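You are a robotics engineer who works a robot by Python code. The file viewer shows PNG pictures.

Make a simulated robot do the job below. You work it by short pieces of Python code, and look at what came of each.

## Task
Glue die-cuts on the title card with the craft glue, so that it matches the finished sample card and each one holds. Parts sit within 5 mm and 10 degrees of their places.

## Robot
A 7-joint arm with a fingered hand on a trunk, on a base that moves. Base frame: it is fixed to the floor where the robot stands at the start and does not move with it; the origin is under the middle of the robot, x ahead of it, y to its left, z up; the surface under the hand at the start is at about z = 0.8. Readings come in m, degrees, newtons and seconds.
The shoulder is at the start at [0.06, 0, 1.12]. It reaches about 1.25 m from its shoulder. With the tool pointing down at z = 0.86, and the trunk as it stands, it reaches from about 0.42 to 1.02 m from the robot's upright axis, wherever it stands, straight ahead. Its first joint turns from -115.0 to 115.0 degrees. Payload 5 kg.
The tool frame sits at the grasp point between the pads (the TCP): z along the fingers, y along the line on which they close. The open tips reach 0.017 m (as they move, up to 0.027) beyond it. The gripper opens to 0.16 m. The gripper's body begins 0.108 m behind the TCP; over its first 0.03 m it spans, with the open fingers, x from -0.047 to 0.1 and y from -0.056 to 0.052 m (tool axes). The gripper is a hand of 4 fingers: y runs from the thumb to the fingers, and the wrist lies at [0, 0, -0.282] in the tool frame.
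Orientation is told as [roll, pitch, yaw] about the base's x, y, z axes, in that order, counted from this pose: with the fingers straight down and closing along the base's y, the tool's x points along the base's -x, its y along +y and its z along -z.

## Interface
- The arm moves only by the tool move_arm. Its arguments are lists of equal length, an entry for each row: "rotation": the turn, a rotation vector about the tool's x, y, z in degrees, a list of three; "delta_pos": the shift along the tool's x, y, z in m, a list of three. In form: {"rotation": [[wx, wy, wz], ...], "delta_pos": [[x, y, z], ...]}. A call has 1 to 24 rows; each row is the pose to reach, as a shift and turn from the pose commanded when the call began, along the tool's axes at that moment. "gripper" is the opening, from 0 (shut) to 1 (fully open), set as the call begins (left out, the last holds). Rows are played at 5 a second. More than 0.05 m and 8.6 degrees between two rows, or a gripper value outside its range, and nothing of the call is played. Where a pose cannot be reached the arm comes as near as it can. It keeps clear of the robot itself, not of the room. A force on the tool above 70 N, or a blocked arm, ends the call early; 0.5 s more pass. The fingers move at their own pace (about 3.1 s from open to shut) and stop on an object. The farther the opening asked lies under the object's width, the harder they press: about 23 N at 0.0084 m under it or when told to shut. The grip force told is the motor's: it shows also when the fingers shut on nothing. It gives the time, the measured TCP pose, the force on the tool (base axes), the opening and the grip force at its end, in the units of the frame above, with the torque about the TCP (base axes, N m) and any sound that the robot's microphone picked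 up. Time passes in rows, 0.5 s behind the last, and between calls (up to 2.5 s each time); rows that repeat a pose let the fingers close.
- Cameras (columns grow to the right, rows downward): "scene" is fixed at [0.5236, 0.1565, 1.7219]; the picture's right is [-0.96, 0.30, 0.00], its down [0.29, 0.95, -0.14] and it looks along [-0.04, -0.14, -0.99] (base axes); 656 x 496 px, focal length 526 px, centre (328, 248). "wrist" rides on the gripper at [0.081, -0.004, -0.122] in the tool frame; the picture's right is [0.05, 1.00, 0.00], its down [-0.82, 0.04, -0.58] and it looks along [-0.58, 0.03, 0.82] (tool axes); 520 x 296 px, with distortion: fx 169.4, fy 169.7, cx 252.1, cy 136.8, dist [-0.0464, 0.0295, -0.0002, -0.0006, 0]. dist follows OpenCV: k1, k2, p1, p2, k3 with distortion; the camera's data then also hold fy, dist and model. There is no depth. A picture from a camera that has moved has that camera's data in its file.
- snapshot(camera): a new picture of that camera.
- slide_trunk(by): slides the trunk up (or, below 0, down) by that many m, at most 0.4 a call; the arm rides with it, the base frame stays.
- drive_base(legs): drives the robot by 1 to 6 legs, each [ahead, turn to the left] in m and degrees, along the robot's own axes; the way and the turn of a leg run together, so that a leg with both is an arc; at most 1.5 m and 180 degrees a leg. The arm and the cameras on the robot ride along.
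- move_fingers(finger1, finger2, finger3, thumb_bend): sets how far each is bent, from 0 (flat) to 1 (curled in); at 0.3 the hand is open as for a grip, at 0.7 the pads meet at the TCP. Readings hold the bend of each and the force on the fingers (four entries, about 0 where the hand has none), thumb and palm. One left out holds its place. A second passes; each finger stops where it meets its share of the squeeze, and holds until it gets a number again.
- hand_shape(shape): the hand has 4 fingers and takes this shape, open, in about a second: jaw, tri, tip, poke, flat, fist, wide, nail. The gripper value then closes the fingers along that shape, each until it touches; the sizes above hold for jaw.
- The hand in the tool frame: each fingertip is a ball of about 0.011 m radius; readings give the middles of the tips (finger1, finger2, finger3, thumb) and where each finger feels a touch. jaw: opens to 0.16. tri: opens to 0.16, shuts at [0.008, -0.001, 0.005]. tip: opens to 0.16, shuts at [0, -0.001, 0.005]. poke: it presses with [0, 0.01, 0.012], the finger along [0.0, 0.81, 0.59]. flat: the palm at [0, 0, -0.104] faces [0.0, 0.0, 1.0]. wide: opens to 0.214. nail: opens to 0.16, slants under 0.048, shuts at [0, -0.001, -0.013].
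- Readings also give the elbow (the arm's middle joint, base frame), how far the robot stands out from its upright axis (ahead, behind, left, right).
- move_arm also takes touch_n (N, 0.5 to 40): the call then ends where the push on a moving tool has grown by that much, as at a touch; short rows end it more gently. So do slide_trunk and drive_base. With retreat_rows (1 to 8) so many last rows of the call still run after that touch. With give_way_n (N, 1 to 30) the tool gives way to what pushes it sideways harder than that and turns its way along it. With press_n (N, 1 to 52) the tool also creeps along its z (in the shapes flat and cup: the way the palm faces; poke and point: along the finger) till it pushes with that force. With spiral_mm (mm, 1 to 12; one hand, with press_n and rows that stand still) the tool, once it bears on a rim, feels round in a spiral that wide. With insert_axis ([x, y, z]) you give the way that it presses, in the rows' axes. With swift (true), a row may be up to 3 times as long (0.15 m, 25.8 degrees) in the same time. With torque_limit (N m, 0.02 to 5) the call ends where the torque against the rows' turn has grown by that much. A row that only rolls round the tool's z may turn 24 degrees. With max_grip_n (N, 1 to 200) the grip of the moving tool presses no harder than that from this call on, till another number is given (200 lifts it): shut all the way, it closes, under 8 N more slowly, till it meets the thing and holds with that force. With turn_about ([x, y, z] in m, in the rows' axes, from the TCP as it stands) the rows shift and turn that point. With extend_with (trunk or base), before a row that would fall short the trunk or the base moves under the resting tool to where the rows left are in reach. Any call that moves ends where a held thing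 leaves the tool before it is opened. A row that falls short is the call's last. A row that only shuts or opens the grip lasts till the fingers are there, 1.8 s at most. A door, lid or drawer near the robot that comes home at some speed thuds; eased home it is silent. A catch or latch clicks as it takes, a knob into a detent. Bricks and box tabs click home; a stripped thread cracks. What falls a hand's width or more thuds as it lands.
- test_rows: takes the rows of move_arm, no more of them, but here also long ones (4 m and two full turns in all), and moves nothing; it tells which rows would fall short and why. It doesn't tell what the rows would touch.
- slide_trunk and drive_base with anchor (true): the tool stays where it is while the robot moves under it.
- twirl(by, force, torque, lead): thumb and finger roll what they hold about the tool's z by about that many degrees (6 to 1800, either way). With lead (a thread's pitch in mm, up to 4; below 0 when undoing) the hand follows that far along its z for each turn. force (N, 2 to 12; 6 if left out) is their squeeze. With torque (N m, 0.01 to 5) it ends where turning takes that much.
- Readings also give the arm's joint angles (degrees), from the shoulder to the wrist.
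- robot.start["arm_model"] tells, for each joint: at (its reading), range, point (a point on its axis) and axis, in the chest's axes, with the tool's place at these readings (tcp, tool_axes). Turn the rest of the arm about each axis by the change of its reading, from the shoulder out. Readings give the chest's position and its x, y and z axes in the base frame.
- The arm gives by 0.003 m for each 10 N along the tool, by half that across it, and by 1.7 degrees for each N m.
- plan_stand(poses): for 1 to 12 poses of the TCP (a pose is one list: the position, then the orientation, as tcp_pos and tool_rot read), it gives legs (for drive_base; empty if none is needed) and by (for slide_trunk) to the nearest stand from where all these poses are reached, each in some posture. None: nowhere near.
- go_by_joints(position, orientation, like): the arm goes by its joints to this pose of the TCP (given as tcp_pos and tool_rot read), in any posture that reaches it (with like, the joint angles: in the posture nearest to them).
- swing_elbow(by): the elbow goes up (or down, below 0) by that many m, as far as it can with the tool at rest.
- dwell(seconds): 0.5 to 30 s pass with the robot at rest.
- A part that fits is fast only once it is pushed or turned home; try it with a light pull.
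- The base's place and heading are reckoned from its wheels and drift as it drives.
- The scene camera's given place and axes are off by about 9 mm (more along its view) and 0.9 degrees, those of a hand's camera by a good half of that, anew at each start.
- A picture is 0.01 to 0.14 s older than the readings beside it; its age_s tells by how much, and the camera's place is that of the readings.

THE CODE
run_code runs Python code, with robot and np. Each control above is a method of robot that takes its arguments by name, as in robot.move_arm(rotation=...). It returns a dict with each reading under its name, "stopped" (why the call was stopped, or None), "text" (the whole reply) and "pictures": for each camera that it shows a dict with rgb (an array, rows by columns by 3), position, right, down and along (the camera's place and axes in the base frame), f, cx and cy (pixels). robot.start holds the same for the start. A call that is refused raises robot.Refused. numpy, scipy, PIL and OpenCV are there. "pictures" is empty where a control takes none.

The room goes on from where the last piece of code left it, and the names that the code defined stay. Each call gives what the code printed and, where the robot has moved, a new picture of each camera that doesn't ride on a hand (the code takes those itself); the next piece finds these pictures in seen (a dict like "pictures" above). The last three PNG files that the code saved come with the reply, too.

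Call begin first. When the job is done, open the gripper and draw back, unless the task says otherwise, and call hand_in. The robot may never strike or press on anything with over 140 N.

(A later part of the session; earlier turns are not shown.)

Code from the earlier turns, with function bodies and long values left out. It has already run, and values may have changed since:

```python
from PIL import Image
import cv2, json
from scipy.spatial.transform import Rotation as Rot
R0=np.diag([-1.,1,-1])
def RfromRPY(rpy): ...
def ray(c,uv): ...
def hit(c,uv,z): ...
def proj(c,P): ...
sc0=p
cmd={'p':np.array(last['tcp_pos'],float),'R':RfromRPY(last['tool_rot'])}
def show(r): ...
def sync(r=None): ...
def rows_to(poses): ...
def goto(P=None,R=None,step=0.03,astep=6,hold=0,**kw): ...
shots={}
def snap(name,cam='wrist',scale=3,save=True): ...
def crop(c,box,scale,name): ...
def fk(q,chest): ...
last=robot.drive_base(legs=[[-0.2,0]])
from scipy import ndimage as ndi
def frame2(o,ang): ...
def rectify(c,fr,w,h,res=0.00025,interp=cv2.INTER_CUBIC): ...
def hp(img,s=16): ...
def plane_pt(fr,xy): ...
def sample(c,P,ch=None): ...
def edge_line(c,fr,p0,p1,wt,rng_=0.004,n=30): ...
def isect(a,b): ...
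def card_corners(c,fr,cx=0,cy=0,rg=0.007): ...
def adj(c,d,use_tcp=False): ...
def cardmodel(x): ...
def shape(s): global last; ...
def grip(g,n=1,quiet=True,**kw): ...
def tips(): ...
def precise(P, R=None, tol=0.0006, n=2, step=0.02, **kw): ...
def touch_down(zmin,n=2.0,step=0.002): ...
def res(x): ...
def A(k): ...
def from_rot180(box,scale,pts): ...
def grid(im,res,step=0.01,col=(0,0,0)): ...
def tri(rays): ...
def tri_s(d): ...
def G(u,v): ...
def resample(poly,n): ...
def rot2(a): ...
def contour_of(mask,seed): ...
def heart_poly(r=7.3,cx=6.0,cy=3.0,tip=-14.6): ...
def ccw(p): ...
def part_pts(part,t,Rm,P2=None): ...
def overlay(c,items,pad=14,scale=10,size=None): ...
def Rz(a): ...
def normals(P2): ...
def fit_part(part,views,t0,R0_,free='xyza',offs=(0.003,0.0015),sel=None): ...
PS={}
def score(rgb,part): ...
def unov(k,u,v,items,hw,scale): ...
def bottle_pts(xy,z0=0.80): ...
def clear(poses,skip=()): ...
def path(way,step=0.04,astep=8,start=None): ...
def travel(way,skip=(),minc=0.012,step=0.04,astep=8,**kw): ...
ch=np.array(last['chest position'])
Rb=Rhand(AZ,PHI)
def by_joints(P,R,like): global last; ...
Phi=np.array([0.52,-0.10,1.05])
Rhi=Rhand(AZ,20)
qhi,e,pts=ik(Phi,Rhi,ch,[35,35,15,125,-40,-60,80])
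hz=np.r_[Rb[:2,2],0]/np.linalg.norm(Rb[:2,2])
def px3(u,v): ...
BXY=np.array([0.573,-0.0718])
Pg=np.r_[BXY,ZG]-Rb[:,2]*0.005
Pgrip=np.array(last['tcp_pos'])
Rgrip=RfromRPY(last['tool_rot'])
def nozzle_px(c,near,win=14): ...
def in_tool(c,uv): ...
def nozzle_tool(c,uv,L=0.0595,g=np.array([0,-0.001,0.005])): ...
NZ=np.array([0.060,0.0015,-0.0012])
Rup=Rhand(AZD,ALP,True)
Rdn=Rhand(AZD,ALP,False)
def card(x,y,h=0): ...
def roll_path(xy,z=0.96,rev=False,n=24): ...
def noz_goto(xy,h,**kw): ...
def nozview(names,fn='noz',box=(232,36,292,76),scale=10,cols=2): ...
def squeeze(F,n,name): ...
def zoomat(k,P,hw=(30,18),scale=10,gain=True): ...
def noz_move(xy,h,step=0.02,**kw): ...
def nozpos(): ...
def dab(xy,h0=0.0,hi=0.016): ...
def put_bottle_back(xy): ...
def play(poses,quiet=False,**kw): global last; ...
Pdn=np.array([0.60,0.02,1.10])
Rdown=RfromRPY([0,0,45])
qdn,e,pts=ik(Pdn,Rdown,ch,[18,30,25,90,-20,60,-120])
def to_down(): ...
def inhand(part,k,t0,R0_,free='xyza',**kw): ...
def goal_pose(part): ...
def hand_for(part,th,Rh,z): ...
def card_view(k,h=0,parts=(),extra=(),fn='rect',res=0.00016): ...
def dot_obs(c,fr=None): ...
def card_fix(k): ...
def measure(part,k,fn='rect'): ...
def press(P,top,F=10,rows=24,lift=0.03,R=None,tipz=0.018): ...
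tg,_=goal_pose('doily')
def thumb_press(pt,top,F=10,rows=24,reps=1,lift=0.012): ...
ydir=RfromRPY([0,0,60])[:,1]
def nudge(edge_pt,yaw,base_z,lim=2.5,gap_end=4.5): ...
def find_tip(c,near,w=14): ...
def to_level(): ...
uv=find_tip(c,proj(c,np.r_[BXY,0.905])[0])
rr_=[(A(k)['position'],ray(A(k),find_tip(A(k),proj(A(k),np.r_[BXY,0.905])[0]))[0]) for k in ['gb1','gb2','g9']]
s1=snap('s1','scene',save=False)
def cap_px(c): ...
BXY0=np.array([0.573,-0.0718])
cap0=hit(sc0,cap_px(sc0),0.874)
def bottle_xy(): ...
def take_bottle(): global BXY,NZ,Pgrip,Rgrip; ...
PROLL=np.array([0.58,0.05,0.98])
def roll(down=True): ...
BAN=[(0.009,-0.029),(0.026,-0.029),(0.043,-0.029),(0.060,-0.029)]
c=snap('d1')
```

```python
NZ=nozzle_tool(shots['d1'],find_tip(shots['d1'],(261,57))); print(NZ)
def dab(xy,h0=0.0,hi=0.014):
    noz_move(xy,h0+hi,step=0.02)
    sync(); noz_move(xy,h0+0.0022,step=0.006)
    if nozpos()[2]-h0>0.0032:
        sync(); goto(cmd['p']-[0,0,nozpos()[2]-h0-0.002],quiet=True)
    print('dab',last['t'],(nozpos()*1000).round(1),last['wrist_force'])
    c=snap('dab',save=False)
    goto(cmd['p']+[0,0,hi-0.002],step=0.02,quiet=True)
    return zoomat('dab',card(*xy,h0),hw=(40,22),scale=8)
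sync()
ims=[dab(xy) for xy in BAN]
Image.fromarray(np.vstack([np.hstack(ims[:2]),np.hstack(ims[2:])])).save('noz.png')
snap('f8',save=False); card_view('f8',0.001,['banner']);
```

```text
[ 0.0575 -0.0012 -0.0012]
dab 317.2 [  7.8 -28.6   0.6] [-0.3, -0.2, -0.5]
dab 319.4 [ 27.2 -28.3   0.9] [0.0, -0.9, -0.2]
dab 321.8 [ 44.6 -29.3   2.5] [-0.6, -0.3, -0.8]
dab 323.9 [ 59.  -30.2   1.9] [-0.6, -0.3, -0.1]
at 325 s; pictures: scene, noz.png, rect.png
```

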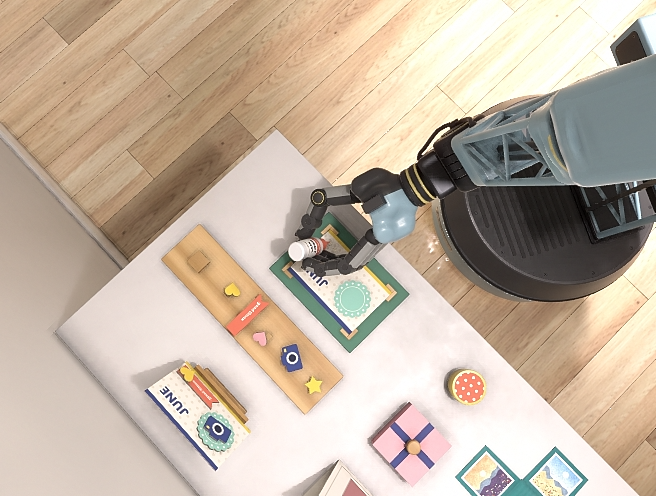

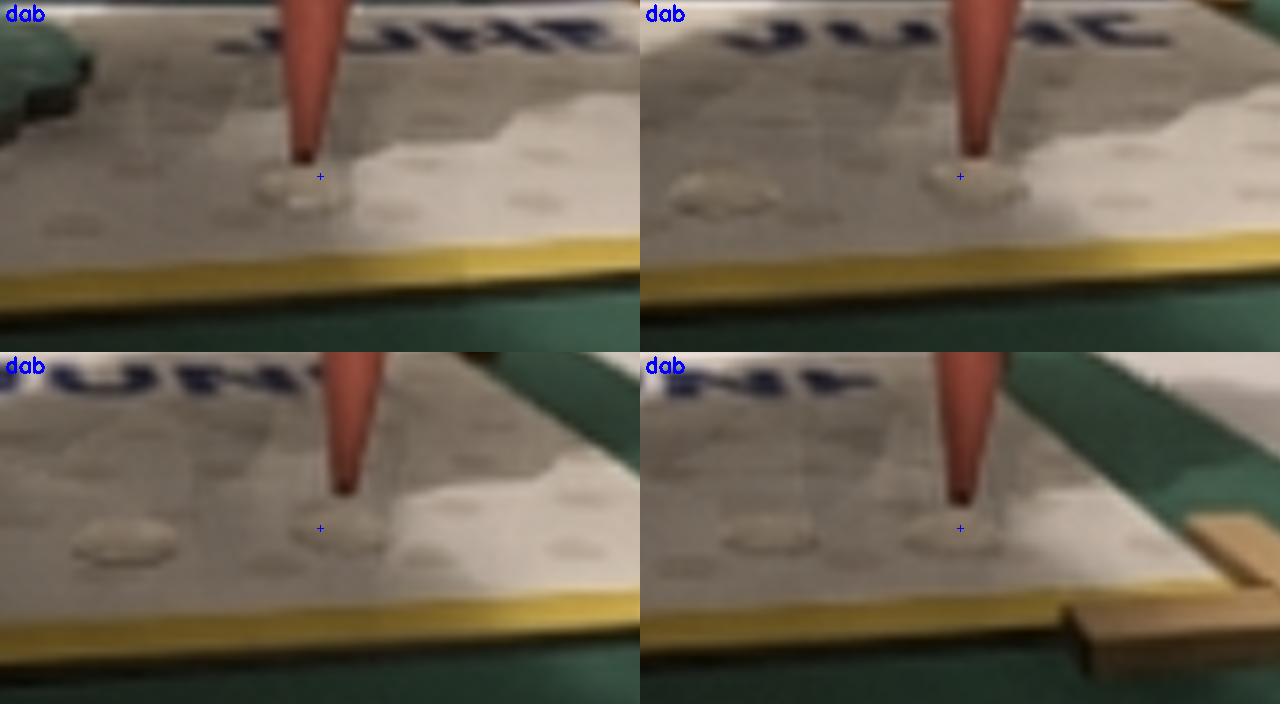

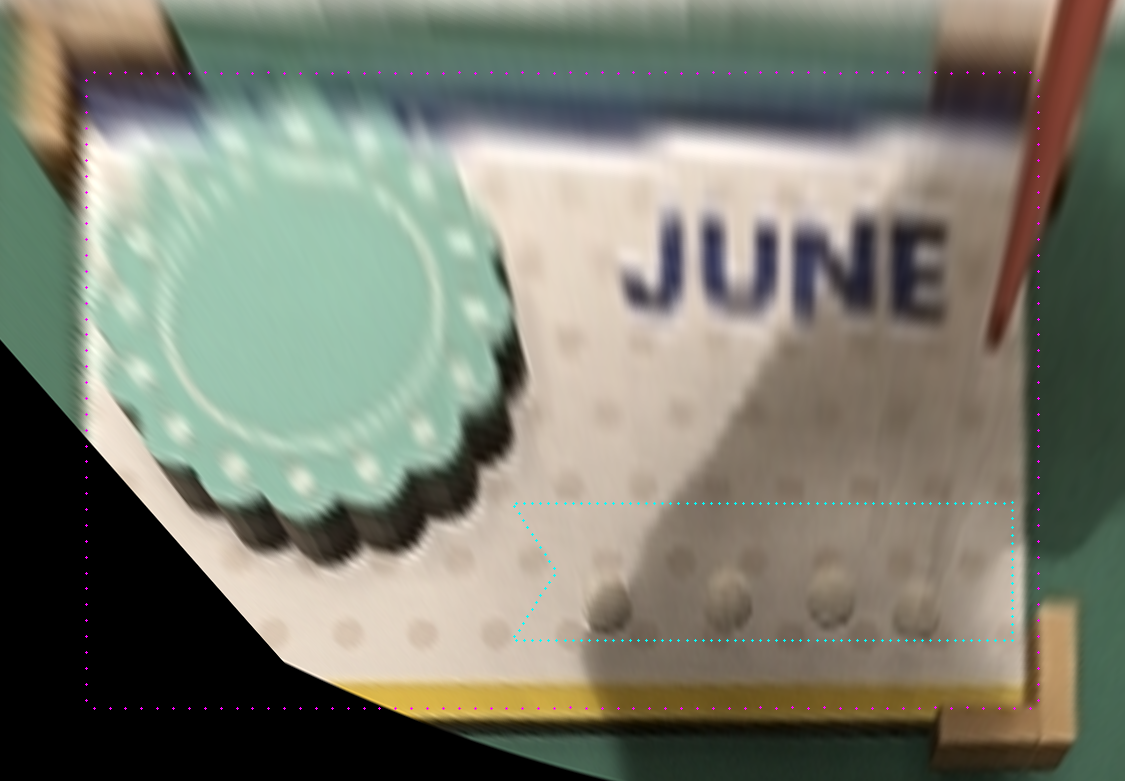

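```python
def put_bottle_back():
    goto(cmd['p']+[0,0,0.05],step=0.025,quiet=True)
    roll(False)
    Pb=np.r_[BXY0,Pgrip[2]]-Rb[:,2]*0.005; Pb[2]=Pgrip[2]
    play(path([(Pb+[0,0,0.08],Rb),(Pb+[0,0,0.012],Rb)],step=0.035,astep=7),quiet=True); show(last)
    if last['stopped']: raise RuntimeError('stop')
    sync(); r=goto(Pb-[0,0,0.005],Rb,step=0.003,touch_n=1.5,quiet=True); show(r); print(r['finger forces'])
    snap('gb0',save=False)
    grip(0.06/0.16,2)
    goto(cmd['p']-hz*0.055+[0,0,0.015],step=0.02,quiet=True)
    snap('gb2',save=False)
    sync(); play(path([(cmd['p']+[0,0,0.09],Rb),(Phi,Rhi)],step=0.045),quiet=True)
    print('bottle',bottle_xy())
put_bottle_back()
def to_down():
    qs=[np.array(last['joint angles'])*(1-s_)+qdn*s_ for s_ in np.linspace(0,1,12)]
    cl=clear([fk(q,ch)[:2] for q in qs]); print(cl)
    assert min(cl.values())>0.025
    by_joints(Pdn,Rdown,qdn)
to_down()
shape('tip')
tb_,Rb_=PS['banner']; tb_=np.r_[tb_[:2],0.818]
YB=26.2; RBn=RfromRPY([0,0,YB])
gp=tb_-Rb_[:,0]*0.005
travel([([gp[0],gp[1],0.95],RBn),([gp[0],gp[1],0.85],RBn)],gripper=0.029/0.16,minc=0.002,step=0.025,hold=0) if False else travel([([gp[0],gp[1],0.95],RBn),([gp[0],gp[1],0.85],RBn)],gripper=0.029/0.16,minc=0.002,step=0.02)
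print(last['fingertips'],last['opening'])
c=snap('bp0')
t,Rm,q=fit_part('banner',[A('bp0')],tb_,Rb_,'xya'); print(t,tb_,np.degrees(np.arctan2(Rm[1,0],Rm[0,0])),q)
Image.fromarray(overlay(A('bp0'),[part_pts('banner',t,Rm)],scale=8)).save('ov.png')
```

```text
[-21.5, 30.8, -22.9, 132.5, -17.7, -46.2, -70.9]
every row is in reach
329.5 [24.5, 32.3, 29.2, 132.7, -1.7, -42.2, 73.4] [1.2, 1.6, 0.8, 0.0, 3.6, 0.1]
t 331.9 pos [0.5669, -0.0724, 0.858] rot [-1.7, 83.8, -161.6] F [-0.6, -0.2, -0.5] T [0.01, -0.01, 0.03] open 0.0255 ff 3.8 stopped None
t 333.7 pos [0.5677, -0.072, 0.846] rot [0.1, 84.0, -159.7] F [-0.1, -0.7, 0.1] T [0.01, 0.0, 0.03] open 0.0255 ff 4.4 stopped stopped in row 6: the force on the tool changed by as much as was asked; the commanded pose now lies on the row's line, as far along as the tool got
[1.0, 1.5, 0.8, 0.0, 3.2, 0.0]
bottle [ 0.5725 -0.071 ]
{'bottle': np.float64(0.037), 'sample': np.float64(0.176), 'gift': np.float64(0.291), 'round': np.float64(0.314)}
t 345.9 pos [0.601, 0.0198, 1.0988] rot [0.2, 0.1, 45.1] F [0.7, 0.0, -1.0] T [0.03, -0.01, -0.02] open 0.0595 ff 0.1 stopped None
[29.8, 39.7, 50.8, 82.7, -31.1, 72.5, -111.4] [0.1792, -0.1382, 1.4824]
t 350.1 pos [0.6473, 0.1049, 0.8513] rot [-0.2, -0.1, 25.9] F [-0.2, -0.3, 0.3] T [0.03, 0.0, 0.0] open 0.0313 ff 3.1 stopped None
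[[0.0299, 0.1228, -0.013], [0.0007, 0.0239, 0.0057], [-0.0304, 0.1219, -0.0132], [0.0002, -0.0283, 0.004]] 0.0313
[0.6508 0.1079 0.818 ] [0.6505 0.1076 0.818 ] 27.048743917189586 0.4868444595805978
at 350 s; pictures: scene, bp0.png, ov.png
```

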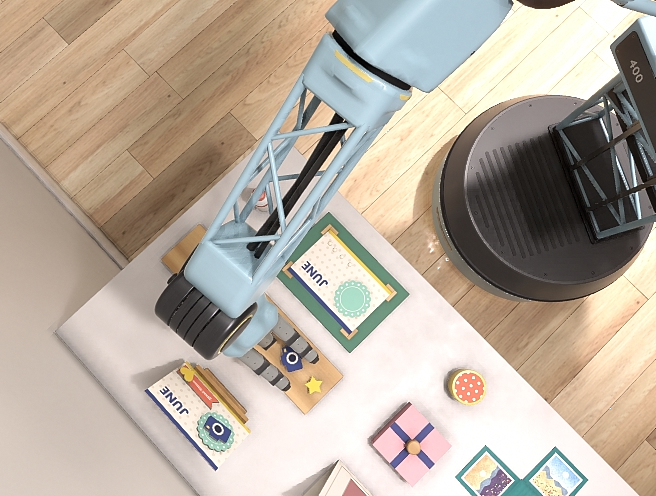

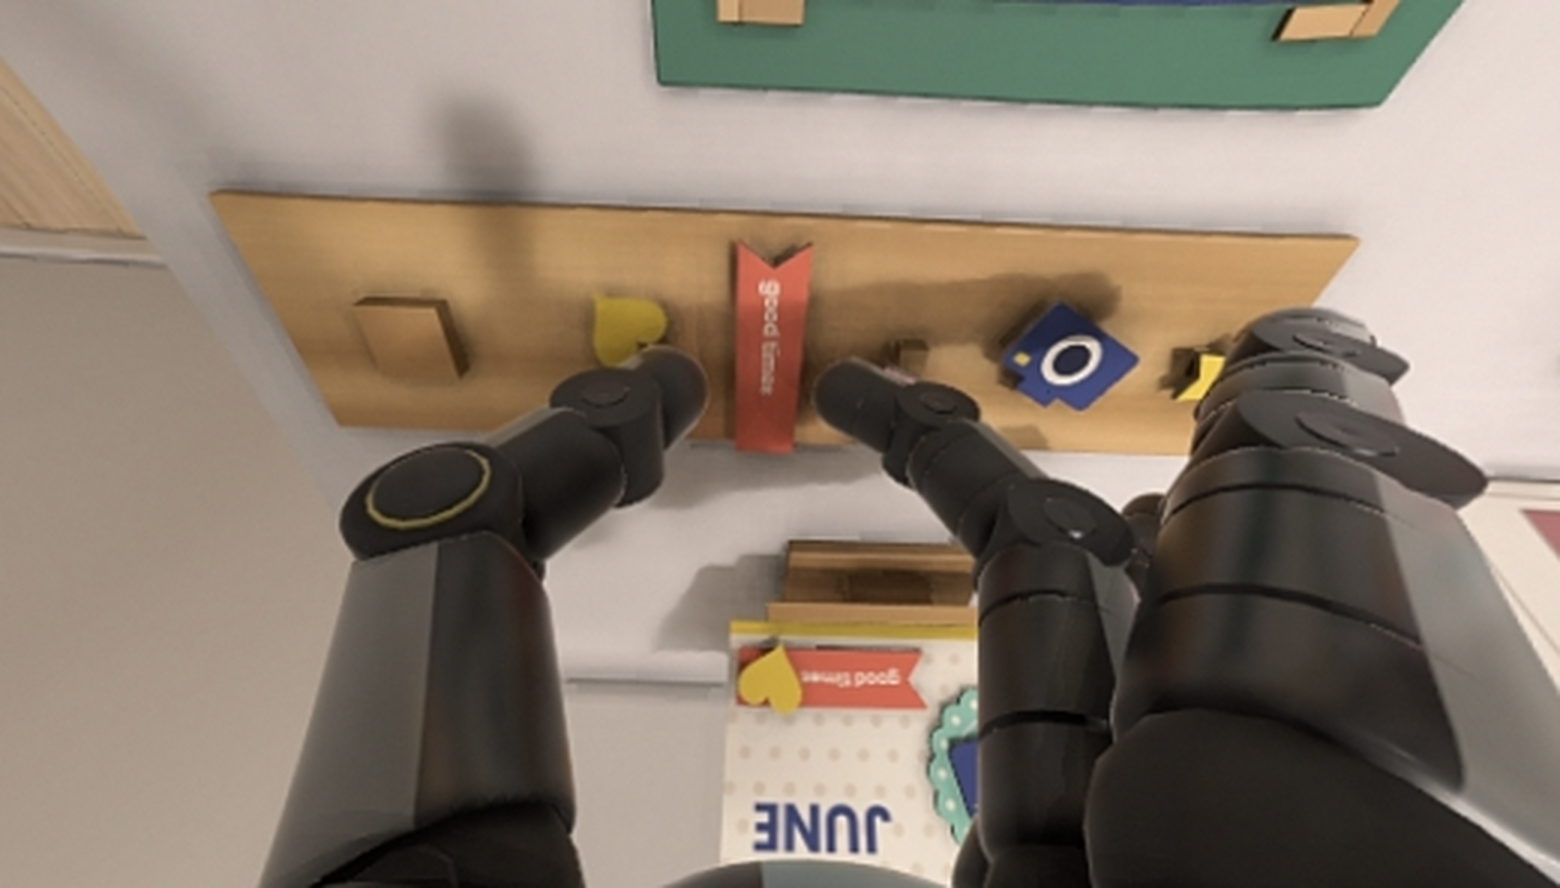

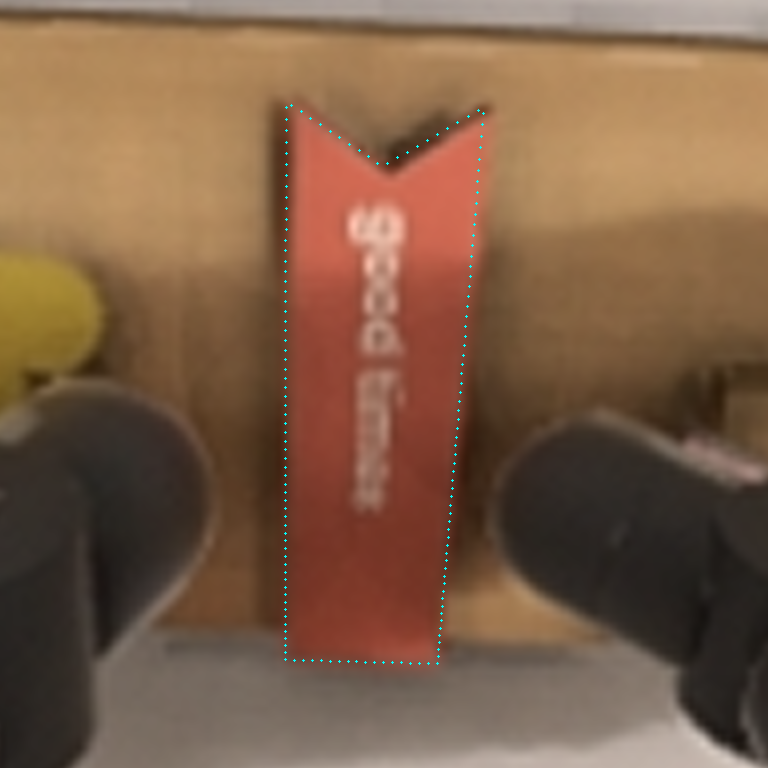

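```python
gp=t-Rm[:,0]*0.004+RBn[:,1]*0.001
sync(); precise([gp[0],gp[1],0.841],RBn,n=1,tol=0.001)
sync(); goto([gp[0],gp[1],0.829],RBn,step=0.004,touch_n=2.2); print(last.get('touch'),last['finger forces'])
if last['tcp_pos'][2]>0.8302 and not last['stopped']:
    sync(); goto([gp[0],gp[1],0.8288],RBn)
snap('bp1',save=False)
grip(0.0,6,quiet=False,max_grip_n=4); print(last['fingertips'],last.get('touch'),last['finger forces'])
snap('bp2',save=False)
goto(cmd['p']+[0,0,0.006],step=0.003); print(last['fingertips'],last.get('touch'),last['finger forces'])
c=snap('bp3')
th_,Rh_,q=inhand('banner','bp3',np.array([-0.004,-0.001,0.0105]),RBn.T@Rm,'xyzapq'); print(th_,Rh_,q)
```

```text
t 351.6 pos [0.6465, 0.1027, 0.8413] rot [0.2, 0.3, 26.4] F [-0.1, -0.3, 0.4] T [0.02, -0.01, 0.01] open 0.0289 ff 0.1 stopped None
t 352.7 pos [0.6482, 0.1091, 0.8301] rot [0.2, -0.4, 26.0] F [0.8, 0.1, 0.0] T [0.03, 0.03, 0.02] open 0.0289 ff 0.0 stopped None
None [0.1, 0.1, 0.1, 0.0, 0.0, 0.0]
t 355.0 pos [0.6482, 0.1084, 0.8324] rot [0.2, -0.4, 26.0] F [-0.9, 0.7, 3.5] T [-0.02, -0.01, 0.0] open 0.0117 ff 4.0 stopped None
[[0.03, 0.1044, -0.0012], [-0.0003, 0.0121, 0.0051], [-0.0295, 0.1085, -0.0035], [-0.0005, -0.0168, 0.0027]] [None, [-0.0003, 0.0093, 0.0135], None, [0.0001, -0.0126, 0.0132]] [0.0, 3.4, 0.0, 0.0, 2.0, 0.0]
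t 356.2 pos [0.6484, 0.1097, 0.8359] rot [0.2, -0.4, 26.0] F [-0.3, 0.0, -0.2] T [-0.02, 0.02, 0.01] open 0.0001 ff 0.0 stopped stopped in row 2: the held thing left the tool; the commanded pose is now the measured one
[[0.0301, 0.1237, -0.015], [-0.0007, 0.0089, 0.0066], [-0.0295, 0.1241, -0.0147], [0.0002, -0.0138, 0.0048]] [None, [0.0003, 0.0066, 0.0168], None, [-0.0011, -0.0128, 0.0161]] [0.1, 1.0, 0.1, 0.0, 0.7, 0.0]
[ 0.0013 -0.0043  0.0117] [[-0.9975  0.0072 -0.0699]
 [ 0.009   0.9996 -0.0251]
 [ 0.0697 -0.0256 -0.9972]] 0.4892294111369403
at 356 s; pictures: scene, bp3.png, ov.png
```

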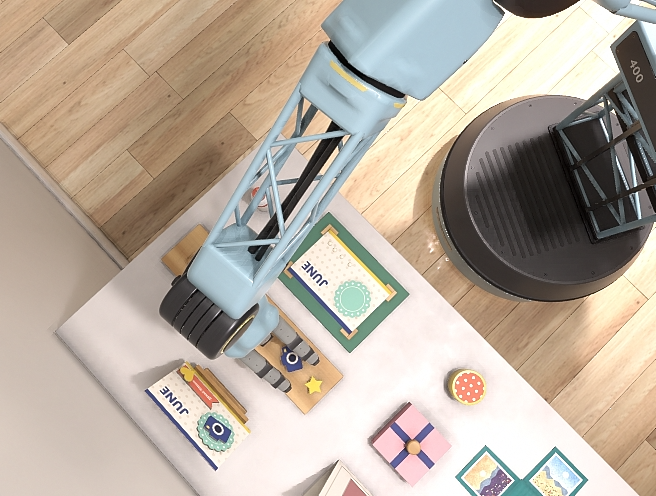

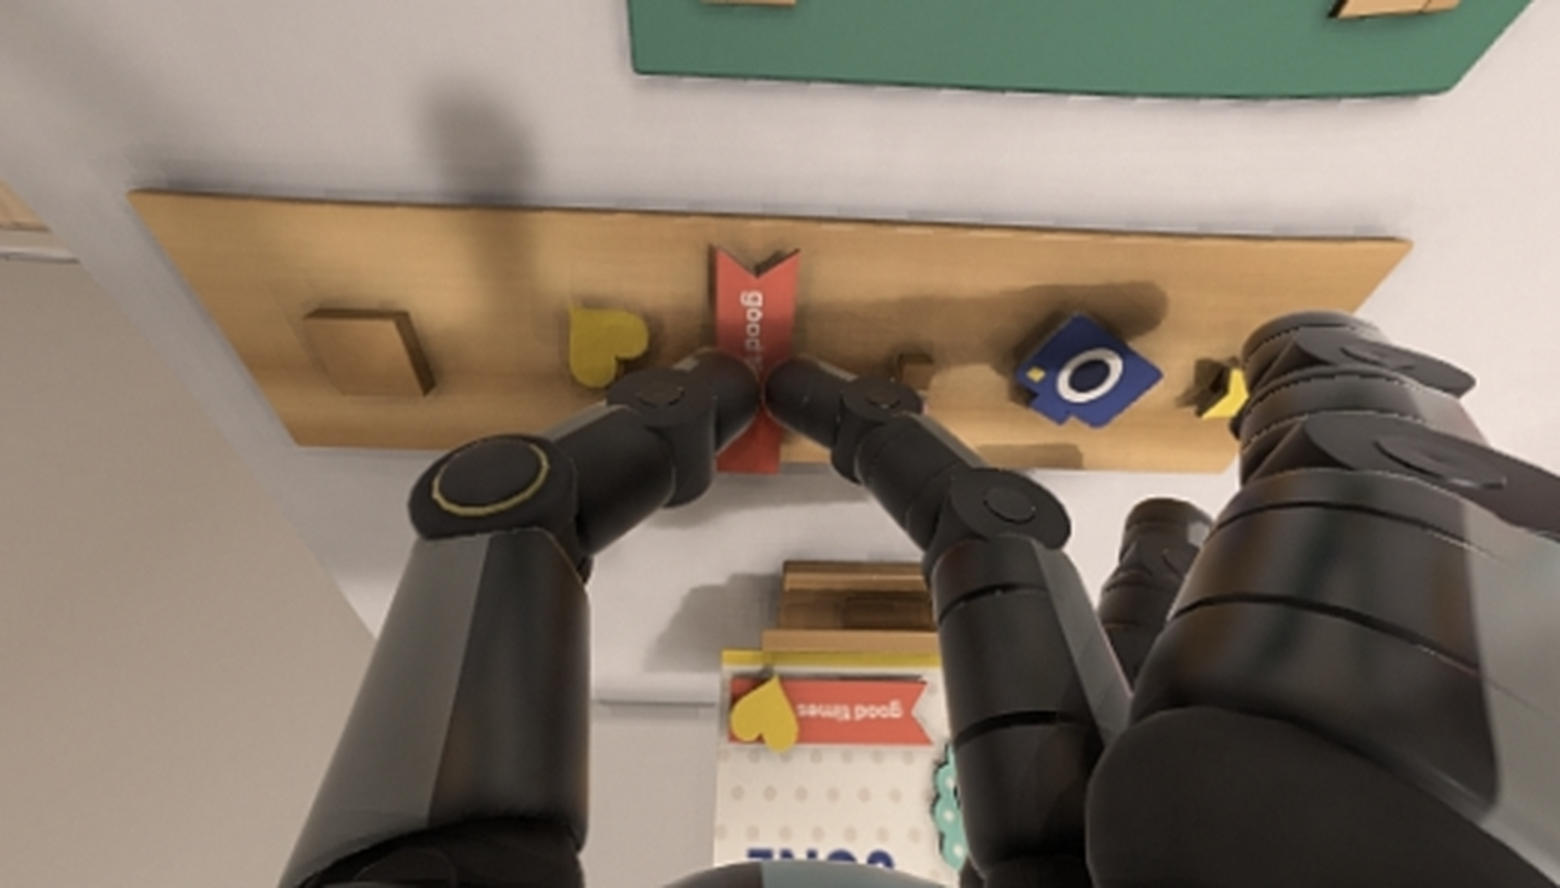

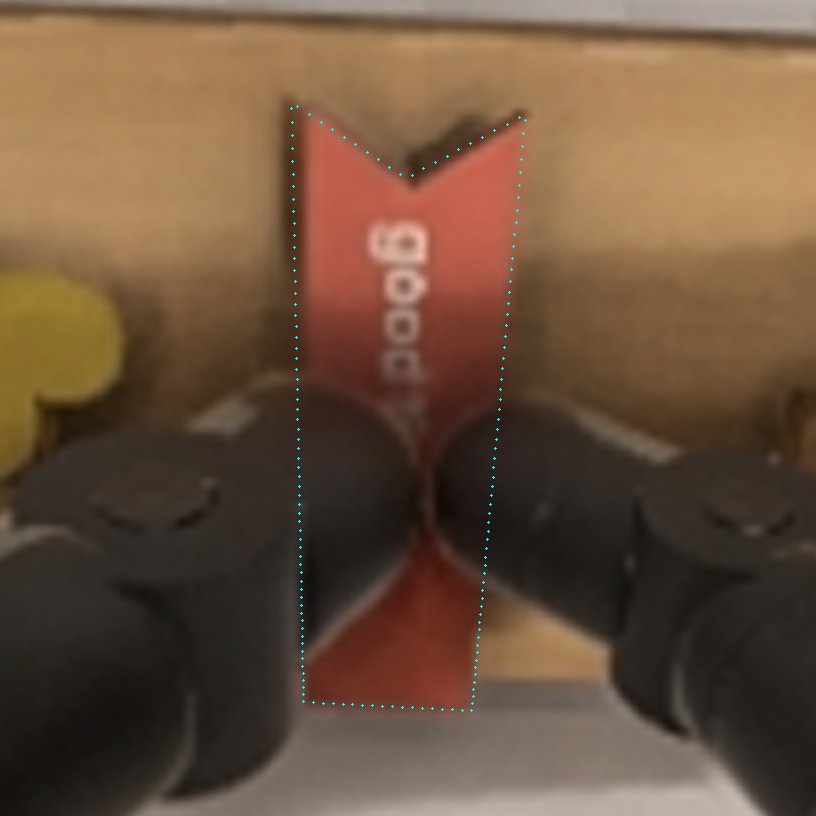

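```python
grip(0.030/0.16,2,quiet=False); print(last['fingertips'],last.get('touch'))
c=snap('bp4',save=False)
t,Rm,q=fit_part('banner',[A('bp4')],t,Rm,'xya'); print(t,np.degrees(np.arctan2(Rm[1,0],Rm[0,0])),q)
gp=t-Rm[:,0]*0.004+RBn[:,1]*0.001
e=RBn.T@(gp-np.array(last['tcp_pos'])); print(e)
assert q>0.4 and np.abs(e[:2]).max()<0.008
sync(); goto([gp[0],gp[1],0.834],RBn,quiet=True)
r=touch_down(0.823,n=2.0,step=0.003); print(last.get('touch'),last['finger forces'])
snap('bp5')
Image.fromarray(overlay(A('bp4'),[part_pts('banner',t,Rm)],scale=8)).save('ov.png')
```

```text
t 357.4 pos [0.6484, 0.1098, 0.8358] rot [0.2, -0.4, 26.0] F [-0.3, 0.6, -0.5] T [-0.04, 0.0, -0.04] open 0.0288 ff 0.1 stopped None
[[0.0301, 0.1237, -0.015], [-0.0001, 0.0243, 0.0071], [-0.0295, 0.1241, -0.0147], [0.0, -0.0281, 0.0041]] None
[0.652  0.1069 0.818 ] 26.24204753398942 0.5168348597880659
[ 0.002  -0.0032  0.0178]
stopped in row 4: the force on the tool changed by as much as was asked; the commanded pose now lies on the row's line, as far along as the tool got
t 359.4 pos [0.6476, 0.1043, 0.8271] rot [-0.2, 0.0, 26.0] F [0.3, -0.1, 0.7] T [0.02, -0.03, 0.0] open 0.0297 ff 0.1 stopped stopped in row 4: the force on the tool changed by as much as was asked; the commanded pose now lies on the row's line, as far along as the tool got
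[None, [0.0014, 0.0244, 0.019], None, None] [0.1, 0.8, 0.0, 0.0, 0.0, 0.0]
at 359 s; pictures: scene, bp5.png, ov.png
```

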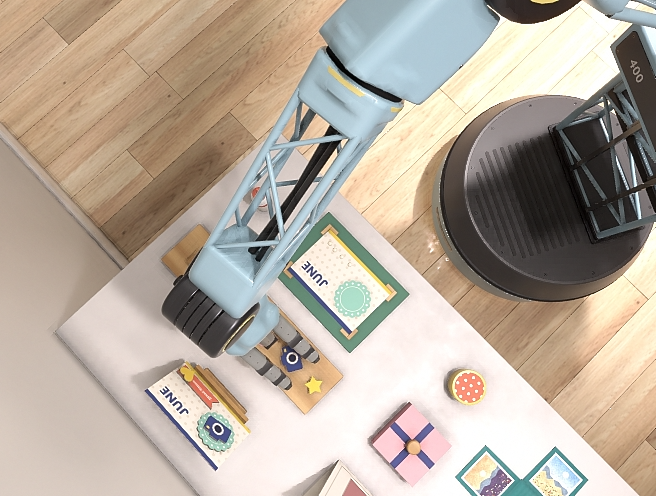

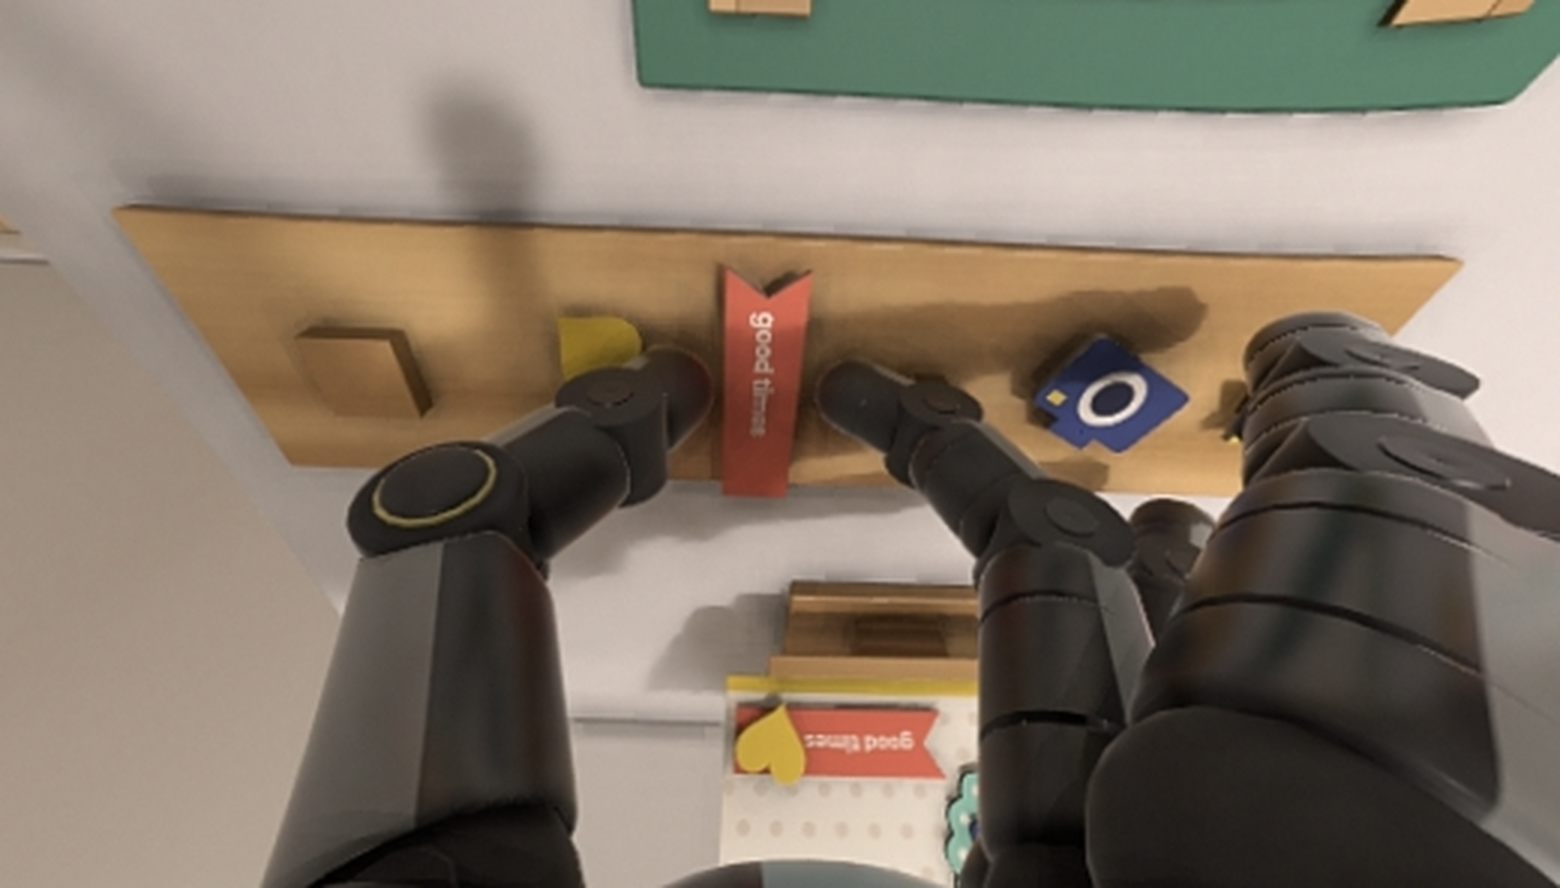

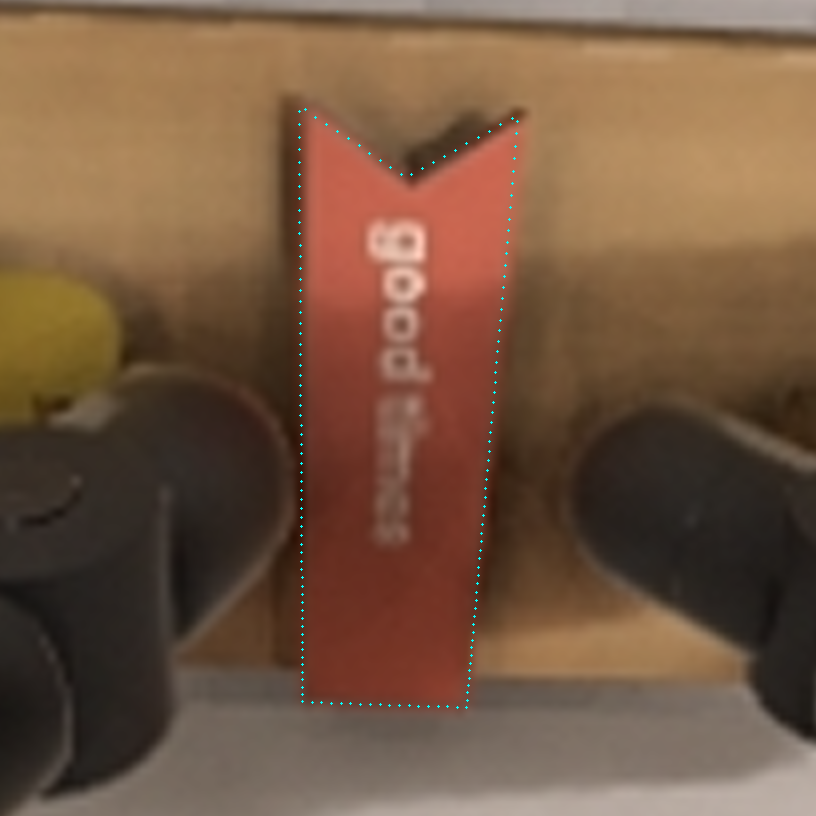

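```python
play([(cmd['p'].copy(),cmd['R'])]*2,press_n=3,quiet=True); print(last['tcp_pos'],last.get('touch'))
grip(0.0,5,quiet=False,max_grip_n=3.5,press_n=3); print(last['fingertips'],last.get('touch'),last['finger forces'])
goto(cmd['p']+[0,0,0.008],step=0.003); print(last['fingertips'],last.get('touch'),last['finger forces'])
c=snap('bp6')
th_,Rh_,q=inhand('banner','bp6',np.array([-0.004,-0.001,0.0085]),RBn.T@Rm,'xyzapq'); print(th_,Rh_,q)
```

```text
[0.6473, 0.1051, 0.8272] [None, [0.0005, 0.0237, 0.0195], None, [0.0013, -0.0314, 0.0189]]
t 361.5 pos [0.6475, 0.1048, 0.8274] rot [-0.4, -0.1, 26.0] F [1.4, -1.5, 4.2] T [-0.09, -0.06, 0.0] open 0.0177 ff 3.5 stopped None
[[0.0294, 0.1166, -0.0079], [0.0003, 0.0183, 0.0061], [-0.0293, 0.1132, -0.0055], [0.0001, -0.0224, 0.0036]] [None, [-0.0001, 0.0103, 0.007], None, [0.0, -0.019, 0.0142]] [0.0, 3.2, 0.0, 0.0, 5.7, 0.0]
t 362.6 pos [0.6452, 0.1056, 0.8338] rot [-0.2, -0.1, 25.9] F [-0.3, 0.1, -0.1] T [0.0, 0.02, -0.02] open 0.0172 ff 3.2 stopped None
[[0.0297, 0.1092, -0.003], [0.0003, 0.0183, 0.0061], [-0.0298, 0.108, -0.002], [0.0001, -0.0224, 0.0036]] [None, [0.0003, 0.0099, 0.0074], None, [0.001, -0.0122, 0.0083]] [0.0, 3.0, 0.0, 0.1, 2.8, 0.0]
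[-0.0003 -0.0012  0.0003] [[-0.9948  0.0013 -0.1017]
 [ 0.0062  0.9988 -0.0478]
 [ 0.1016 -0.0482 -0.9937]] 0.6339883304624712
at 363 s; pictures: scene, bp6.png, ov.png
```

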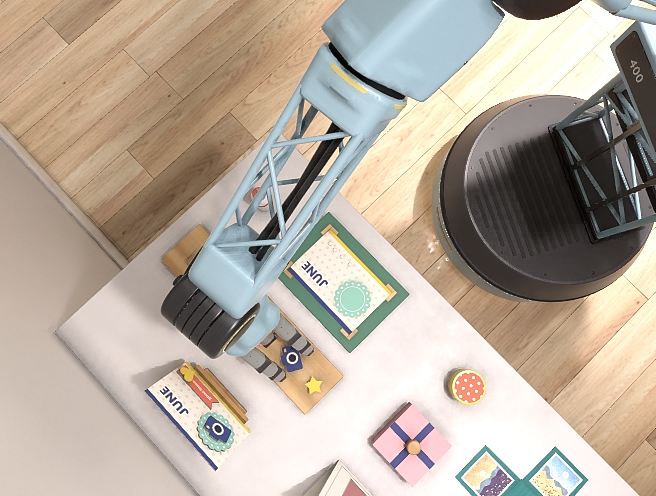

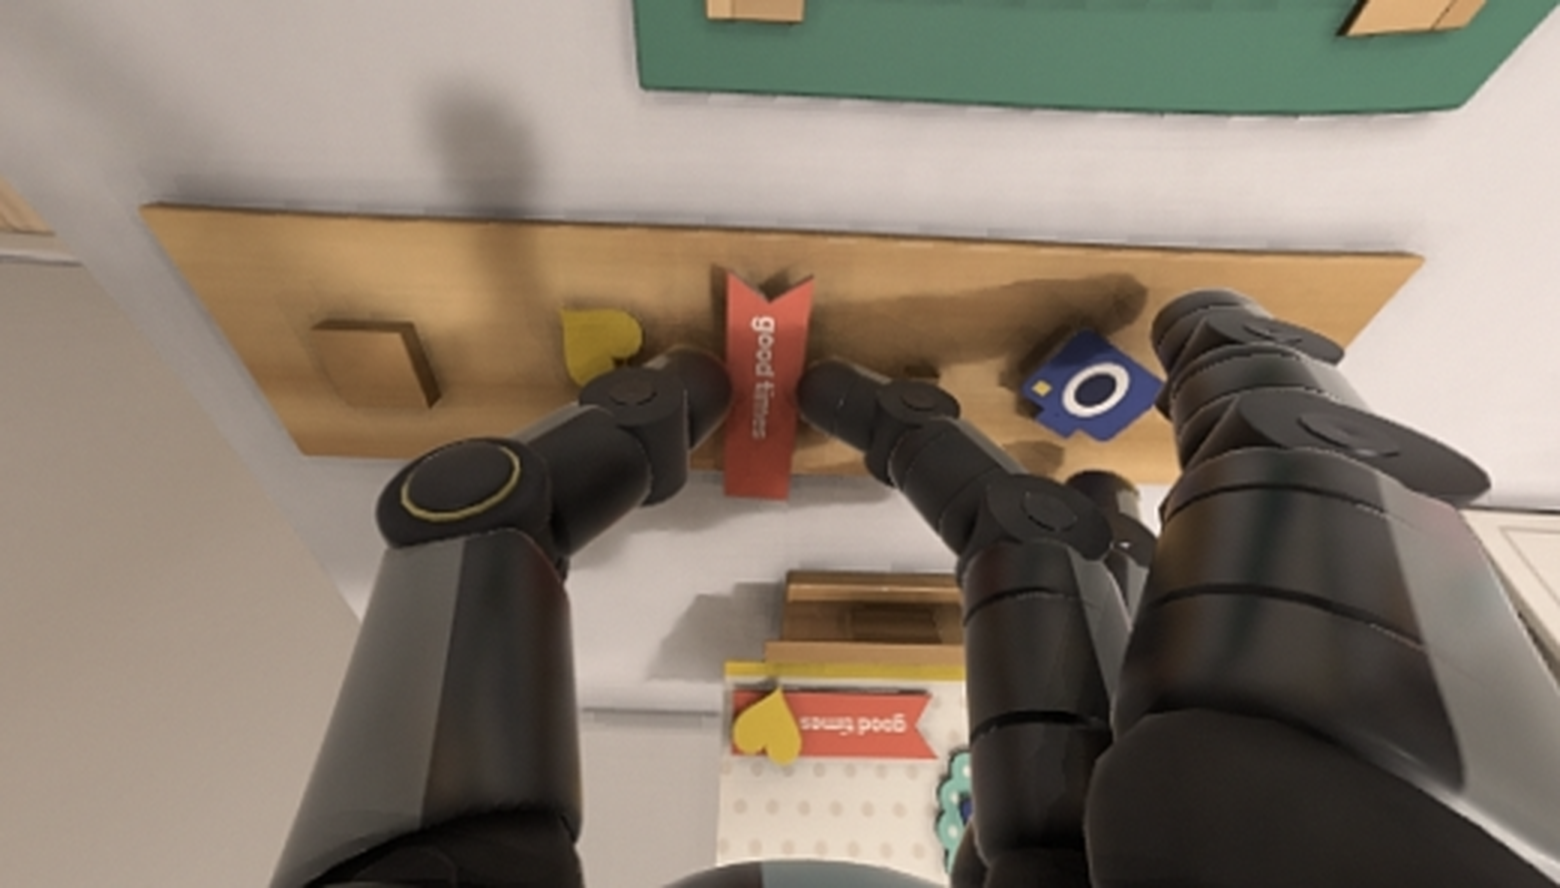

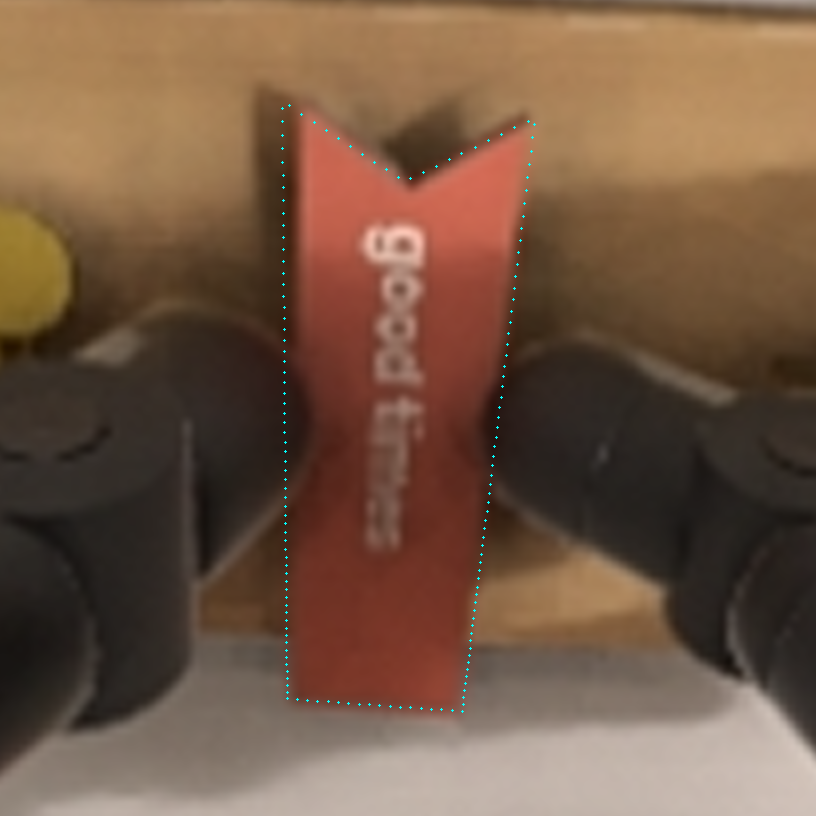

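```python
def score(rgb,part):
    a=rgb.astype(float)+4; r,g,b=a[...,0],a[...,1],a[...,2]
    if part=='heart': return np.clip(((g-b)/r-0.27)/0.26,0,1)
    if part=='banner': return np.clip((r-g-32)/28,0,1)*np.clip(((r-g)/r-0.27)/0.12,0,1)
    if part=='doily': return np.clip(((g-r)/g+0.12)/0.28,0,1)
    if part=='camera': return np.clip(((b-g)/(b+g)+0.12)/0.3,0,1)
def level(Rh):
    a=np.degrees(np.arctan2(Rh[1,0],-Rh[0,0])); return R0.T@Rz(a)
th_,Rh_,q=inhand('banner','bp6',np.array([-0.004,-0.001,0.0078]),level(RBn.T@Rm),'xya'); print(th_,Rh_,q)
P,R,yw=hand_for('banner',th_,Rh_,0.834); print(P,yw)
travel([(cmd['p']+[0,0,0.035],None),([0.57,0.11,0.90],[0,0,-20]),([P[0],P[1],0.87],R),(P+[0,0,0.006],R)],minc=0.01,quiet=True,step=0.03)
sync(); precise(P,R,n=1,tol=0.0015); print(last['fingertips'],last.get('touch'))
c=snap('bq0')
th2,Rh2,q=inhand('banner','bq0',th_,Rh_,'xya'); print(th2,q)
c=card_fix('bq0'); tn=c['tcp']+c['R']@th2; tg,Rg=goal_pose('banner'); dxy=(tg-tn)*[1,1,0]
print('trim',dxy*1000,'true z',c['tcp'][2],'angle',np.degrees(Rot.from_matrix(Rg.T@c['R']@Rh2).as_rotvec()))
card_view(c,0,['banner'],[part_pts('banner',tn,c['R']@Rh2)]);
```

```text
[-0.0046 -0.0006  0.0078] [[-1.     -0.0039 -0.    ]
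 [-0.0039  1.     -0.    ]
 [ 0.      0.     -1.    ]] 0.5998701999131374
[0.474  0.0611 0.834 ] -63.300000000006634
t 367.7 pos [0.4739, 0.0602, 0.8347] rot [0.0, -0.1, -63.3] F [1.2, 0.0, -0.7] T [0.01, -0.01, -0.01] open 0.0 ff 3.4 stopped None
[[0.0305, 0.1067, -0.0017], [-0.0008, 0.0091, 0.0061], [-0.0307, 0.1077, -0.0029], [-0.0003, -0.0104, 0.0038]] None
[-0.0046 -0.0006  0.0078] -0.0
card_fix 13 dots, shift [ 0.1 -1.  -0.2] median res 0.13
trim [ 0.004   1.9717 -0.    ] true z 0.8344832173041119 angle [ 0.0004 -0.1    -0.0002]
at 368 s; pictures: scene, bq0.png, ov.png, rect.png
```

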